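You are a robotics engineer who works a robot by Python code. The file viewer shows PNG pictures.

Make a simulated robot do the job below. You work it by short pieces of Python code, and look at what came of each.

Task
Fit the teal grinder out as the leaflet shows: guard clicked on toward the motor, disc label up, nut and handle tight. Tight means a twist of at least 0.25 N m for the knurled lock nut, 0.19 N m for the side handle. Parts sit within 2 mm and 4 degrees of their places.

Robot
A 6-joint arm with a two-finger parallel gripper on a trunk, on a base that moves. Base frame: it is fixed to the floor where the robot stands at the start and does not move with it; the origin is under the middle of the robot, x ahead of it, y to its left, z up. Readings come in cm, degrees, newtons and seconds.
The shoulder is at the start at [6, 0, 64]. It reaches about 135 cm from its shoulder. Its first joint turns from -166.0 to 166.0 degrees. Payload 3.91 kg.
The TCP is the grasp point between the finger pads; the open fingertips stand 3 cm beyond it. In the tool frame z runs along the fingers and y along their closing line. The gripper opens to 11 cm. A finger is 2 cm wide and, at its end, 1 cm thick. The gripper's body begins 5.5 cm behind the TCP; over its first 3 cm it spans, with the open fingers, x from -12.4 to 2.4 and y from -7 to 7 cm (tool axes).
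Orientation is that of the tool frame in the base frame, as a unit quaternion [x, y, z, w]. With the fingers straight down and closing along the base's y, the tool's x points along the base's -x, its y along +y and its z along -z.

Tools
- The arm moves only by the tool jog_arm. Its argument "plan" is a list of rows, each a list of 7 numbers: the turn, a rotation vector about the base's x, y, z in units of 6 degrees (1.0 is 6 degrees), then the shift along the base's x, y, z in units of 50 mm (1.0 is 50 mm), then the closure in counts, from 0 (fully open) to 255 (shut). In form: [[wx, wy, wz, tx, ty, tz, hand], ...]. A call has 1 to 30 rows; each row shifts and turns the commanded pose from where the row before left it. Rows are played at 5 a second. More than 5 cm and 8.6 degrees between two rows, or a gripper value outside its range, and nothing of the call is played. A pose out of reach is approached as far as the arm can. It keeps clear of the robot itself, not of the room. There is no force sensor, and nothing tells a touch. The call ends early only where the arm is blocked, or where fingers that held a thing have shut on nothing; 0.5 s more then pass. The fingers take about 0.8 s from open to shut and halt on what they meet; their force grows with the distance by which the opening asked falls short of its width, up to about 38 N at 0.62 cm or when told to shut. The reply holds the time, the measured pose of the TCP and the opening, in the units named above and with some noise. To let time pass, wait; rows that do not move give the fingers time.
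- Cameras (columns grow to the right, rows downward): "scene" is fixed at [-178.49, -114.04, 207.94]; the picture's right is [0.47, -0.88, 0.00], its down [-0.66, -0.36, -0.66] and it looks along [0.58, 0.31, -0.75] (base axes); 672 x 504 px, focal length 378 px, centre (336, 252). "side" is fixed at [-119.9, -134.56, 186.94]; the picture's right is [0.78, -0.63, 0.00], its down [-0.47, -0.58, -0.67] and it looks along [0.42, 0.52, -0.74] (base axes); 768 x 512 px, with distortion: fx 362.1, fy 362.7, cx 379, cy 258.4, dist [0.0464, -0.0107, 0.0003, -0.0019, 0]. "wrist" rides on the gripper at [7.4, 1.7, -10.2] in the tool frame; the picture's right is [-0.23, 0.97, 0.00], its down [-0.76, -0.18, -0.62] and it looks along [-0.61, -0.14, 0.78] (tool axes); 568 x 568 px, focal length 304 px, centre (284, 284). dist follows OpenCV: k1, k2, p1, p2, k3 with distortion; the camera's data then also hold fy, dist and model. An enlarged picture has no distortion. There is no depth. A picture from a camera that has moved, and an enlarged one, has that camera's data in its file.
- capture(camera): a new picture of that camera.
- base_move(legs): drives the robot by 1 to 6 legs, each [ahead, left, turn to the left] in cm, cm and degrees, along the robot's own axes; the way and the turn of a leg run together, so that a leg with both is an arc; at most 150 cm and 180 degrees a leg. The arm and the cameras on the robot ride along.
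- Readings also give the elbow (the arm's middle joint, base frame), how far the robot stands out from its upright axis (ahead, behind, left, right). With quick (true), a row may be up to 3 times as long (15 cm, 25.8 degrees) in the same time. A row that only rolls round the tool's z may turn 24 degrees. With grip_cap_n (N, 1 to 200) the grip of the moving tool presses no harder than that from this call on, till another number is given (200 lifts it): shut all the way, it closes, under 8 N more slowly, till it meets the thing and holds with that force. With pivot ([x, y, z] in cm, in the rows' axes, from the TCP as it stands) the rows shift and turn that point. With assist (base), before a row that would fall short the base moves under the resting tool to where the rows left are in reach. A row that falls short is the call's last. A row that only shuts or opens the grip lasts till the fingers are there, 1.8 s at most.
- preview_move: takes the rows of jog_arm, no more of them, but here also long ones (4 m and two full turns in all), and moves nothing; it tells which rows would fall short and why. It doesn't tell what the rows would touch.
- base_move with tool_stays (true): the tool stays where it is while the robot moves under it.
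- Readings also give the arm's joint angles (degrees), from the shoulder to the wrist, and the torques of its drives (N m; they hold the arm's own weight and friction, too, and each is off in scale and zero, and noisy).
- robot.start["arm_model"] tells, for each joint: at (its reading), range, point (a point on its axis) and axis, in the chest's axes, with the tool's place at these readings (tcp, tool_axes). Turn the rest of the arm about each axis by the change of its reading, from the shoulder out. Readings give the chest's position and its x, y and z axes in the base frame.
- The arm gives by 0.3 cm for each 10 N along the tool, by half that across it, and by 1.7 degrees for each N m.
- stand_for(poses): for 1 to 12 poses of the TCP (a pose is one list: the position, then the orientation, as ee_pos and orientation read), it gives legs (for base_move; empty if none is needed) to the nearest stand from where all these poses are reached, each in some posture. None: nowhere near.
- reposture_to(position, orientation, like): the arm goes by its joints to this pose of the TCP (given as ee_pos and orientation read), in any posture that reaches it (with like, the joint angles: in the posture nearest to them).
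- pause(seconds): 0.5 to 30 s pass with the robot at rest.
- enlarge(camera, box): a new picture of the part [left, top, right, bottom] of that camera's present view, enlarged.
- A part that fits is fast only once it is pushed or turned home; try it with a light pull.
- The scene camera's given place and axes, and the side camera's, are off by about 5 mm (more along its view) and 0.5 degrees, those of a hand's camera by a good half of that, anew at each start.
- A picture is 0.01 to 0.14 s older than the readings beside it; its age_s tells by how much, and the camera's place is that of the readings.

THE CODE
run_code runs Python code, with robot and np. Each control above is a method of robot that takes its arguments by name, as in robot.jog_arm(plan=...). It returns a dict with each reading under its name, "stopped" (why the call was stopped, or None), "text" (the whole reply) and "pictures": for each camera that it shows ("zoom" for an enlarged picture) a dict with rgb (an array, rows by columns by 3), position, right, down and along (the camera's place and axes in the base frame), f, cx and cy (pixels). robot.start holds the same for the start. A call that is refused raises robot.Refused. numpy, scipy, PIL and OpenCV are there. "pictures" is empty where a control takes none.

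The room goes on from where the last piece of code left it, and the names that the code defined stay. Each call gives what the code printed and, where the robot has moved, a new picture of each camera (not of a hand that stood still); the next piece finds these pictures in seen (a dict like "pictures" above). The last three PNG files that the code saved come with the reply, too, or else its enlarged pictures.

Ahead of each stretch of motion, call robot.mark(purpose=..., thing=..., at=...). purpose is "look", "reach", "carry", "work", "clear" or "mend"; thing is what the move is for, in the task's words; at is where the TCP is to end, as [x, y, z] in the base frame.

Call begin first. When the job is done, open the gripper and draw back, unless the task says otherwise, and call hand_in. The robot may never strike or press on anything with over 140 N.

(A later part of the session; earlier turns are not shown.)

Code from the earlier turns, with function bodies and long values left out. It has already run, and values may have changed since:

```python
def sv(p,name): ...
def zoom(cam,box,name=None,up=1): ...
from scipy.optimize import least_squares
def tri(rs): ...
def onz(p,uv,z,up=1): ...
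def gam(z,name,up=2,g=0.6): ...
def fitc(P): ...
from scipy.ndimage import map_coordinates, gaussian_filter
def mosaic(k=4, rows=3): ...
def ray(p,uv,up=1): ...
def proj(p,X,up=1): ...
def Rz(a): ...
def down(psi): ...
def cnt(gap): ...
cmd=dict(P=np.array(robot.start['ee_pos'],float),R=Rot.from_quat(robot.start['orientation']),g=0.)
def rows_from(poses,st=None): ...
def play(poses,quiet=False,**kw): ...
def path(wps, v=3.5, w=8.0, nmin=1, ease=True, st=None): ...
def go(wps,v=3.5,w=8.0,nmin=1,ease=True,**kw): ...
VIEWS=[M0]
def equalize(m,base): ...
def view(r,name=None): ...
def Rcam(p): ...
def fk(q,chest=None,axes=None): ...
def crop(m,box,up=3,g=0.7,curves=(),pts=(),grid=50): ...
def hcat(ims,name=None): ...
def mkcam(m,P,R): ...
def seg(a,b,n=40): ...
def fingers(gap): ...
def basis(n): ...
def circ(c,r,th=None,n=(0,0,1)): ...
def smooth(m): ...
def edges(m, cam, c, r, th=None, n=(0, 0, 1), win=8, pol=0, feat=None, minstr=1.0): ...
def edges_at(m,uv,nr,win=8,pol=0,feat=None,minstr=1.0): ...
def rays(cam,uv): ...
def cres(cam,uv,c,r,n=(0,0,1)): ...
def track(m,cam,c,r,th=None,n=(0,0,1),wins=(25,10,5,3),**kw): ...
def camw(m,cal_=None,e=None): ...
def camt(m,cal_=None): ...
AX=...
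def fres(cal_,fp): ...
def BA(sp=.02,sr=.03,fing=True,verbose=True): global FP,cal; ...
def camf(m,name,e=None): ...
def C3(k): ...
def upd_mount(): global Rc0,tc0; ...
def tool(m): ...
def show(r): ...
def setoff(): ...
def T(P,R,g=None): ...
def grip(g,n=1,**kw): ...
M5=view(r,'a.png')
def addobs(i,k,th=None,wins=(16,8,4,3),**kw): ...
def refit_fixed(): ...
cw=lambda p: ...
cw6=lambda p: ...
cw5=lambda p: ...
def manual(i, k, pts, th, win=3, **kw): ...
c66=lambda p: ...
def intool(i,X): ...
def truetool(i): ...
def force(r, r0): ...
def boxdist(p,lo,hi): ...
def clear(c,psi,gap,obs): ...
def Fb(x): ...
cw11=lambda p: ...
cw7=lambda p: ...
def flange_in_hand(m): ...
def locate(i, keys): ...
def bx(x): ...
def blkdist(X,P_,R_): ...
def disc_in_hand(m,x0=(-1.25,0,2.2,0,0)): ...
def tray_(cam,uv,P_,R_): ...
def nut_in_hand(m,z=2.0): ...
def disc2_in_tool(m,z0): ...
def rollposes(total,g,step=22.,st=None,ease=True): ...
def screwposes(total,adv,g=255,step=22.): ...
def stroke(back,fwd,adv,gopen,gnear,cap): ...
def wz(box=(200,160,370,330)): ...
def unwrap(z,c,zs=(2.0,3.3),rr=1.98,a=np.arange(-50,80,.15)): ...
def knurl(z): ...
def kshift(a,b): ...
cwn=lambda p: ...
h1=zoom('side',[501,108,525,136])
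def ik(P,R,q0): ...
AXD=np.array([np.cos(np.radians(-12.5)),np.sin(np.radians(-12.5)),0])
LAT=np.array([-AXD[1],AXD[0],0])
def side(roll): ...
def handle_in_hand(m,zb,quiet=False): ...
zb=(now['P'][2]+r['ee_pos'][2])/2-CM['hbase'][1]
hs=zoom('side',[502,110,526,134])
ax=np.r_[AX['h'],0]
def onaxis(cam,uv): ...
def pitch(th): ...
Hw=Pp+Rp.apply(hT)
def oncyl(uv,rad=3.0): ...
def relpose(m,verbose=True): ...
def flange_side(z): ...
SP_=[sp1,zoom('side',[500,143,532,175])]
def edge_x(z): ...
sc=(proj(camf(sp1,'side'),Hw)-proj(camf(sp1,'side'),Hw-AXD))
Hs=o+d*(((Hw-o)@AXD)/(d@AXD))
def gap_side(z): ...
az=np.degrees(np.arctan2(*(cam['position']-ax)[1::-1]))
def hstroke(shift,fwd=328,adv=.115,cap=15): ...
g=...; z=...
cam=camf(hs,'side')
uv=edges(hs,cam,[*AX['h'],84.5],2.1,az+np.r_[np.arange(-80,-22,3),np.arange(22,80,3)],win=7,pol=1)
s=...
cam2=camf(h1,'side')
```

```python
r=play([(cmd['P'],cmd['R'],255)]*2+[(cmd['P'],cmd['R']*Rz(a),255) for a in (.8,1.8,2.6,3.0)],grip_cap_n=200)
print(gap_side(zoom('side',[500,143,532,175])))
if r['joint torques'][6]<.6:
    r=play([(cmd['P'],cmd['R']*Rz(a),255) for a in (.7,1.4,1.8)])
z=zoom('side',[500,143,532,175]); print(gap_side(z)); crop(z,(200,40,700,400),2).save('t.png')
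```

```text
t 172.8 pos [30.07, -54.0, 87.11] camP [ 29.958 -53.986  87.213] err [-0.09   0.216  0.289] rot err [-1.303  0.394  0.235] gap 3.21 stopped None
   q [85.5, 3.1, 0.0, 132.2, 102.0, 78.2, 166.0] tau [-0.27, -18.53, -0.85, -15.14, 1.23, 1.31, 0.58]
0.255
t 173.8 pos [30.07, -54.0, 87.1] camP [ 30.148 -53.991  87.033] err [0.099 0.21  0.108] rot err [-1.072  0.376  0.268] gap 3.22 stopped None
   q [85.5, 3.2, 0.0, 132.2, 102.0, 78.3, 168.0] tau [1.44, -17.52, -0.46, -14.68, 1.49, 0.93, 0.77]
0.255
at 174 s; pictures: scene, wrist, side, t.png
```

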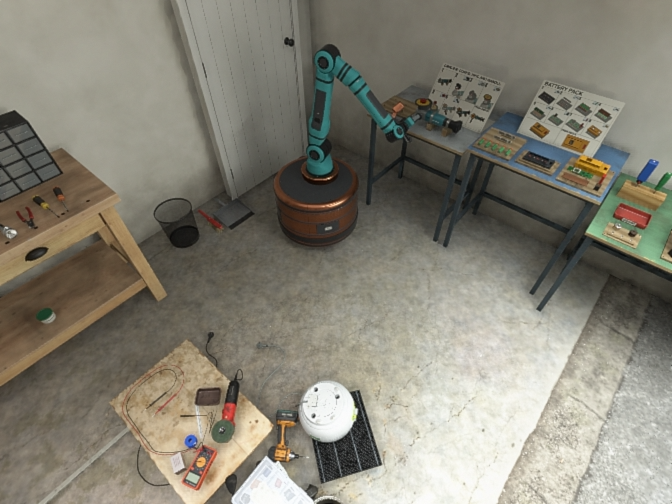

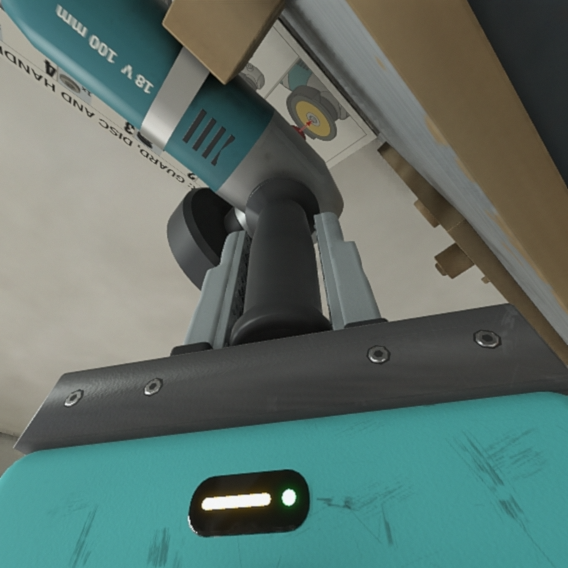

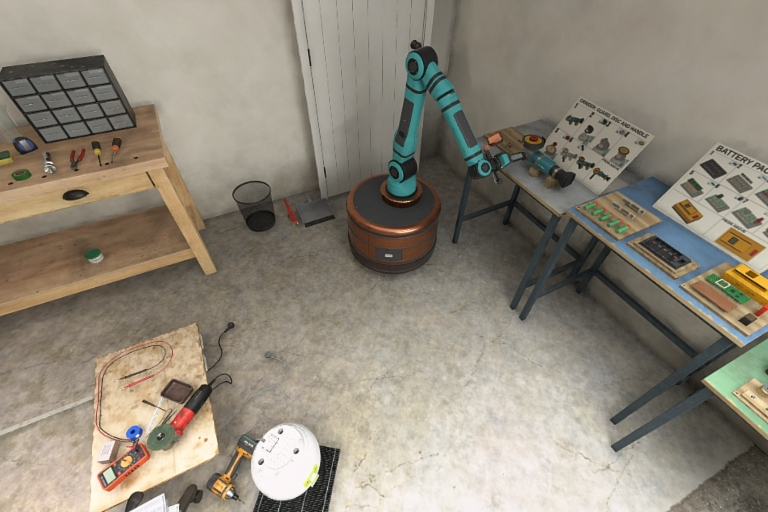

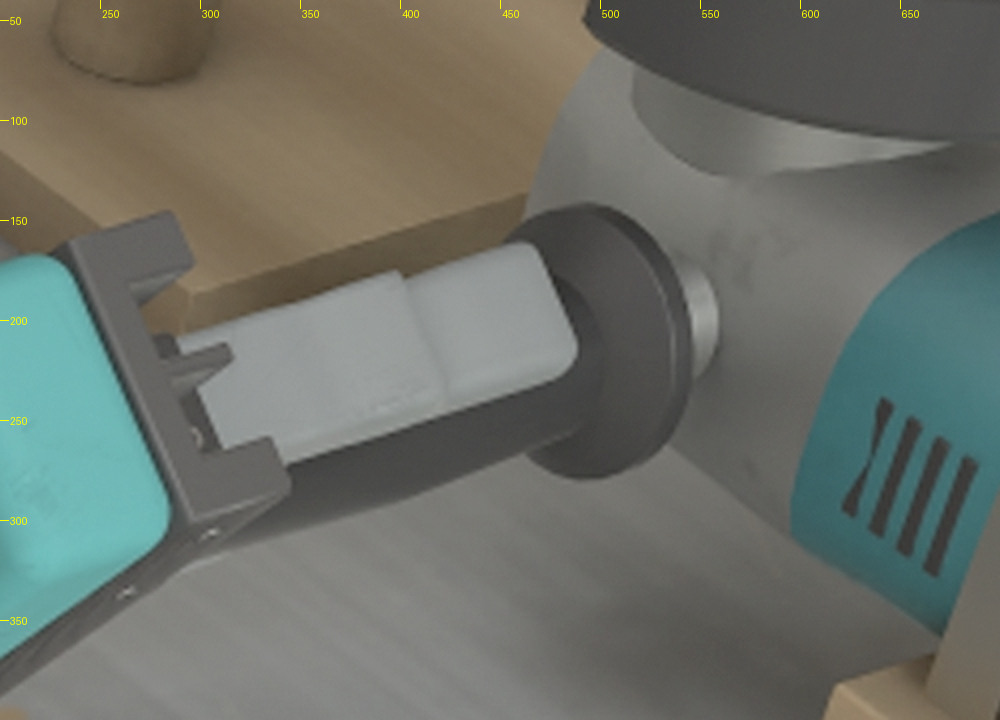

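```python
Pe=cmd['P']-AXD*16
robot.mark(purpose='clear',thing='side handle',at=[round(float(v),2) for v in Pe])
r=play([(cmd['P'],cmd['R'],cnt(5.2))]*2,quiet=True); print(r['finger_gap'])
P1=cmd['P'].copy()
r=go([(P1-AXD*8,None,cnt(6)),(Pe,None,0)],v=2.8)
f1=zoom('side',[490,115,585,195]); gam(f1,'a.png',1.9,.7)
f2=zoom('scene',[392,85,468,145]); gam(f2,'b.png',1.9,.7)
print(gap_side(zoom('side',[500,143,532,175])))
m=view(r,'c.png')
# guard heading from a top view taken at the nut
mv=VIEWS[22]; cv_=camw(mv); a=onz(cv_,(426,494),94.16,.6); b=onz(cv_,(920,608),94.16,.6); print(a,b,np.degrees(np.arctan2(*(a-b)[1::-1])))
```

```text
5.22
t 176.7 pos [14.48, -50.54, 87.06] camP [ 14.392 -50.545  87.035] err [-0.036  0.194  0.111] rot err [ 0.132 -0.168  0.139] gap 11.01 stopped None
   q [104.3, 1.4, 0.0, 134.5, 88.8, 91.5, 170.0] tau [0.32, -18.52, -0.59, -16.23, 1.44, 1.54, 0.23]
0.255
[ 45.636 -56.392  94.16 ] [ 34.656 -54.093  94.16 ] -11.827309498448043
at 177 s; pictures: scene, wrist, side, a.png, b.png, c.png
```

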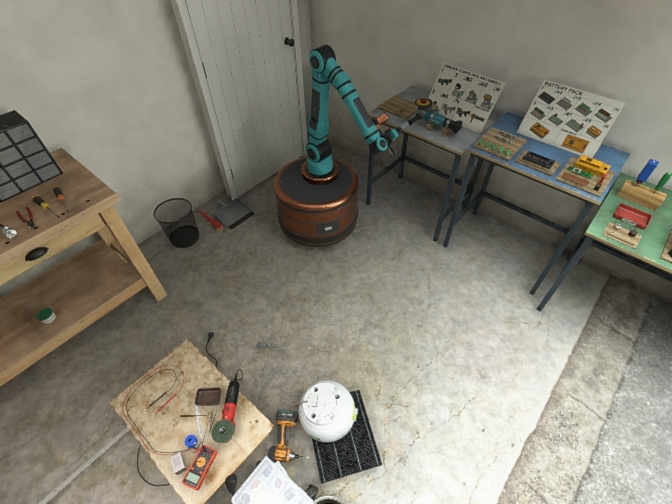

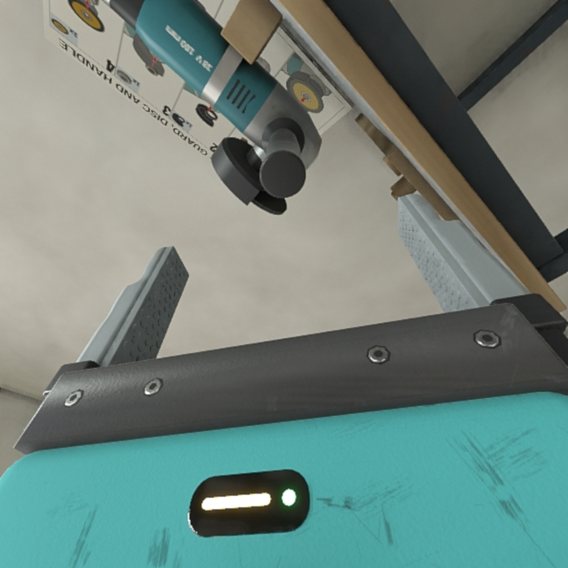

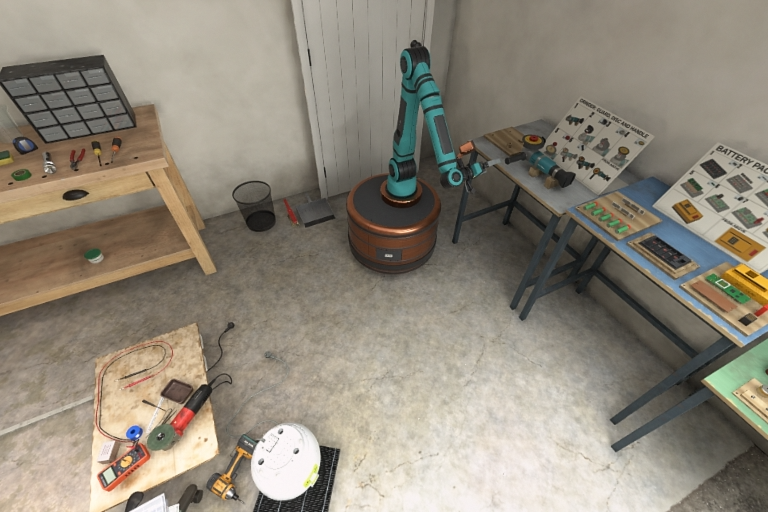

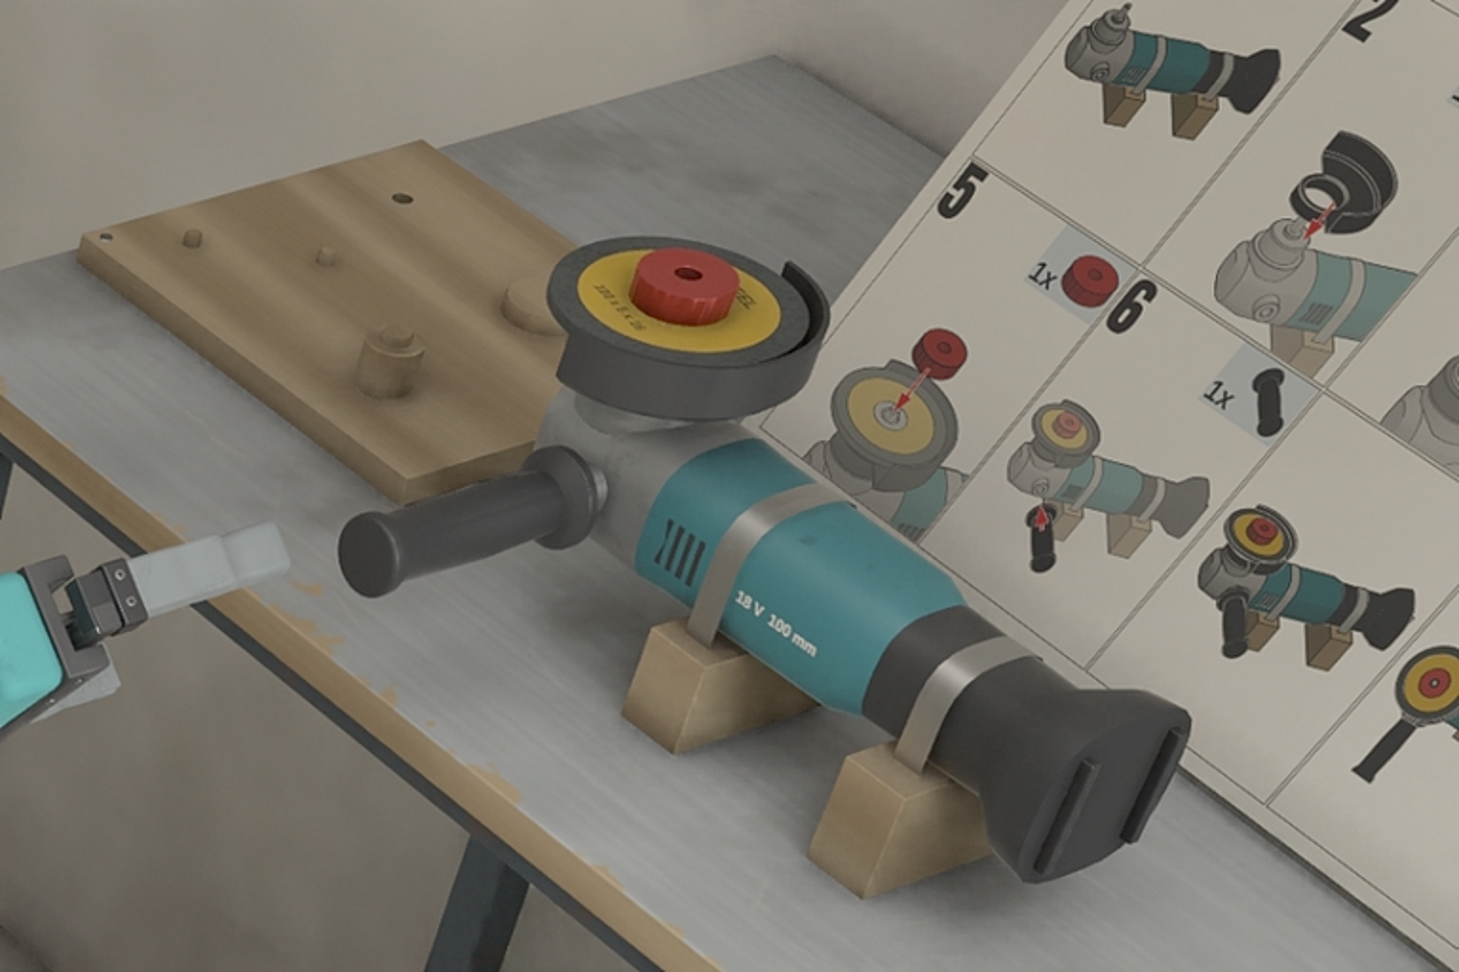

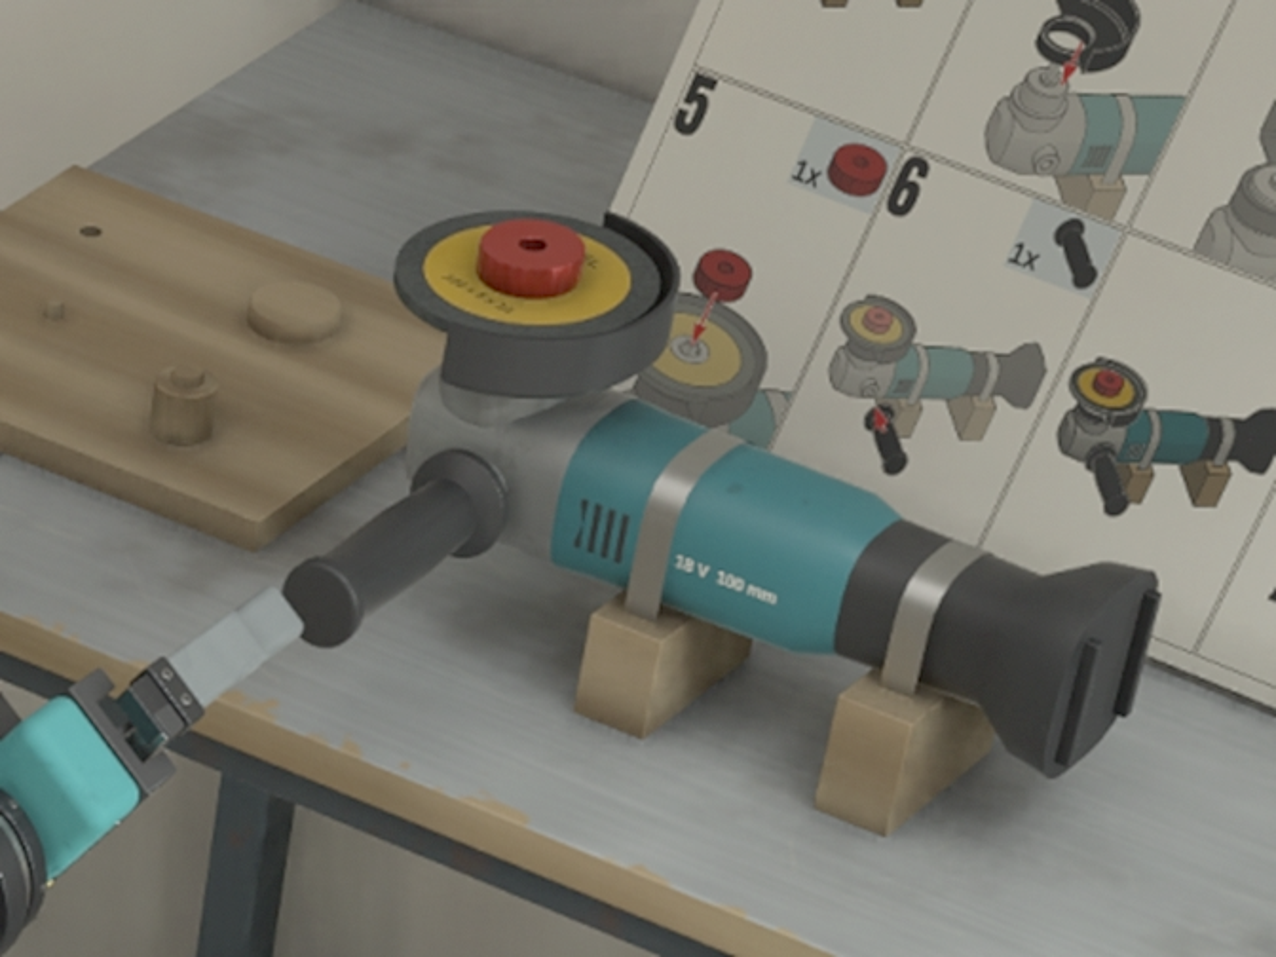

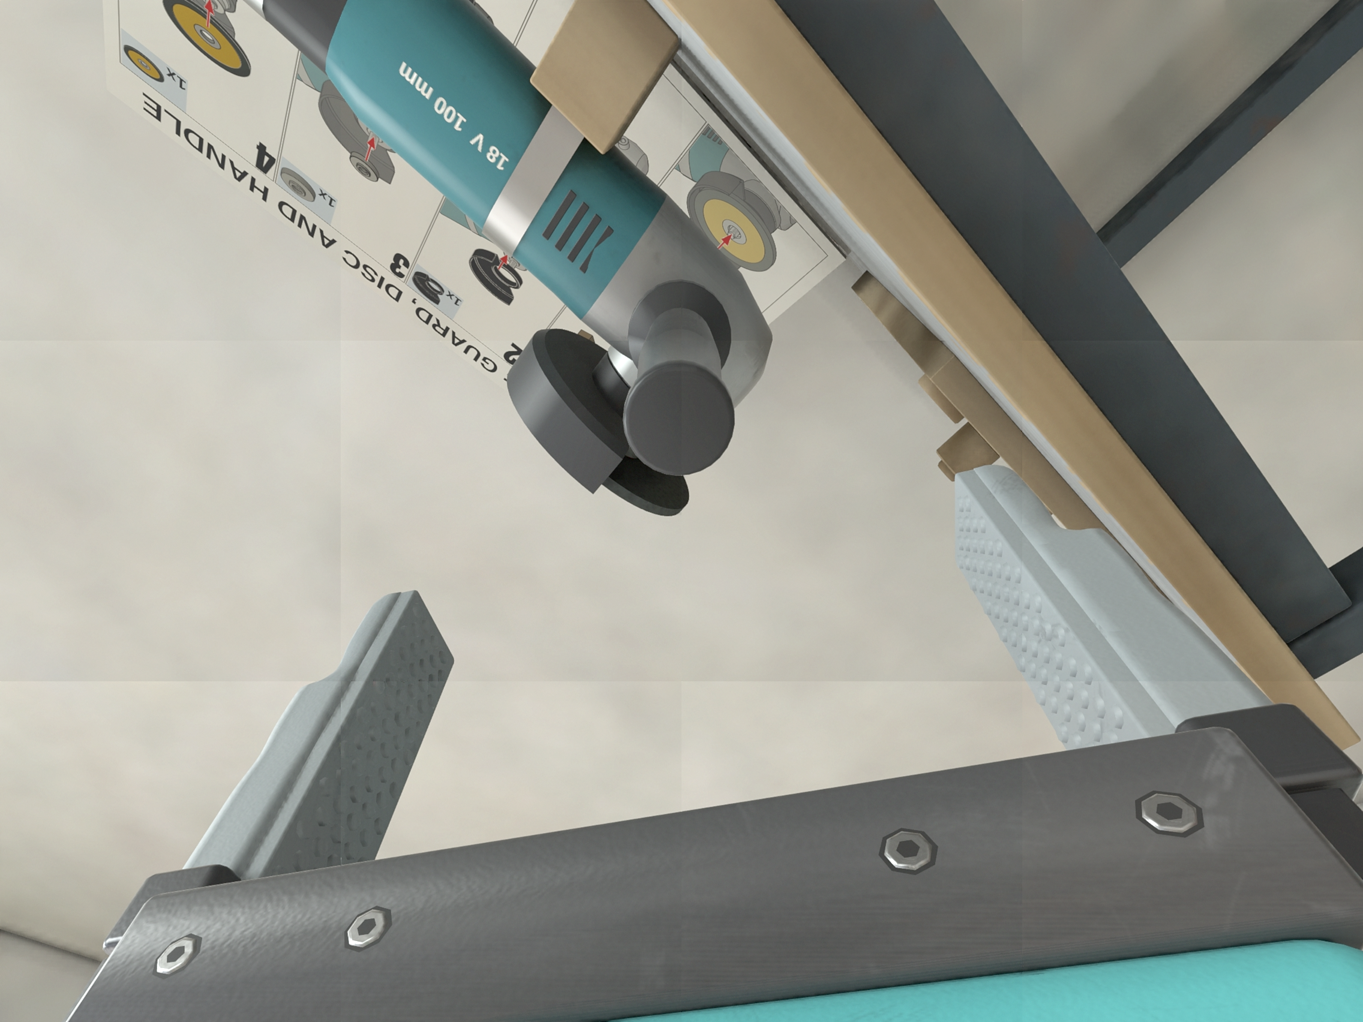

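Request:
hand_in()

```text
Handed in.
```

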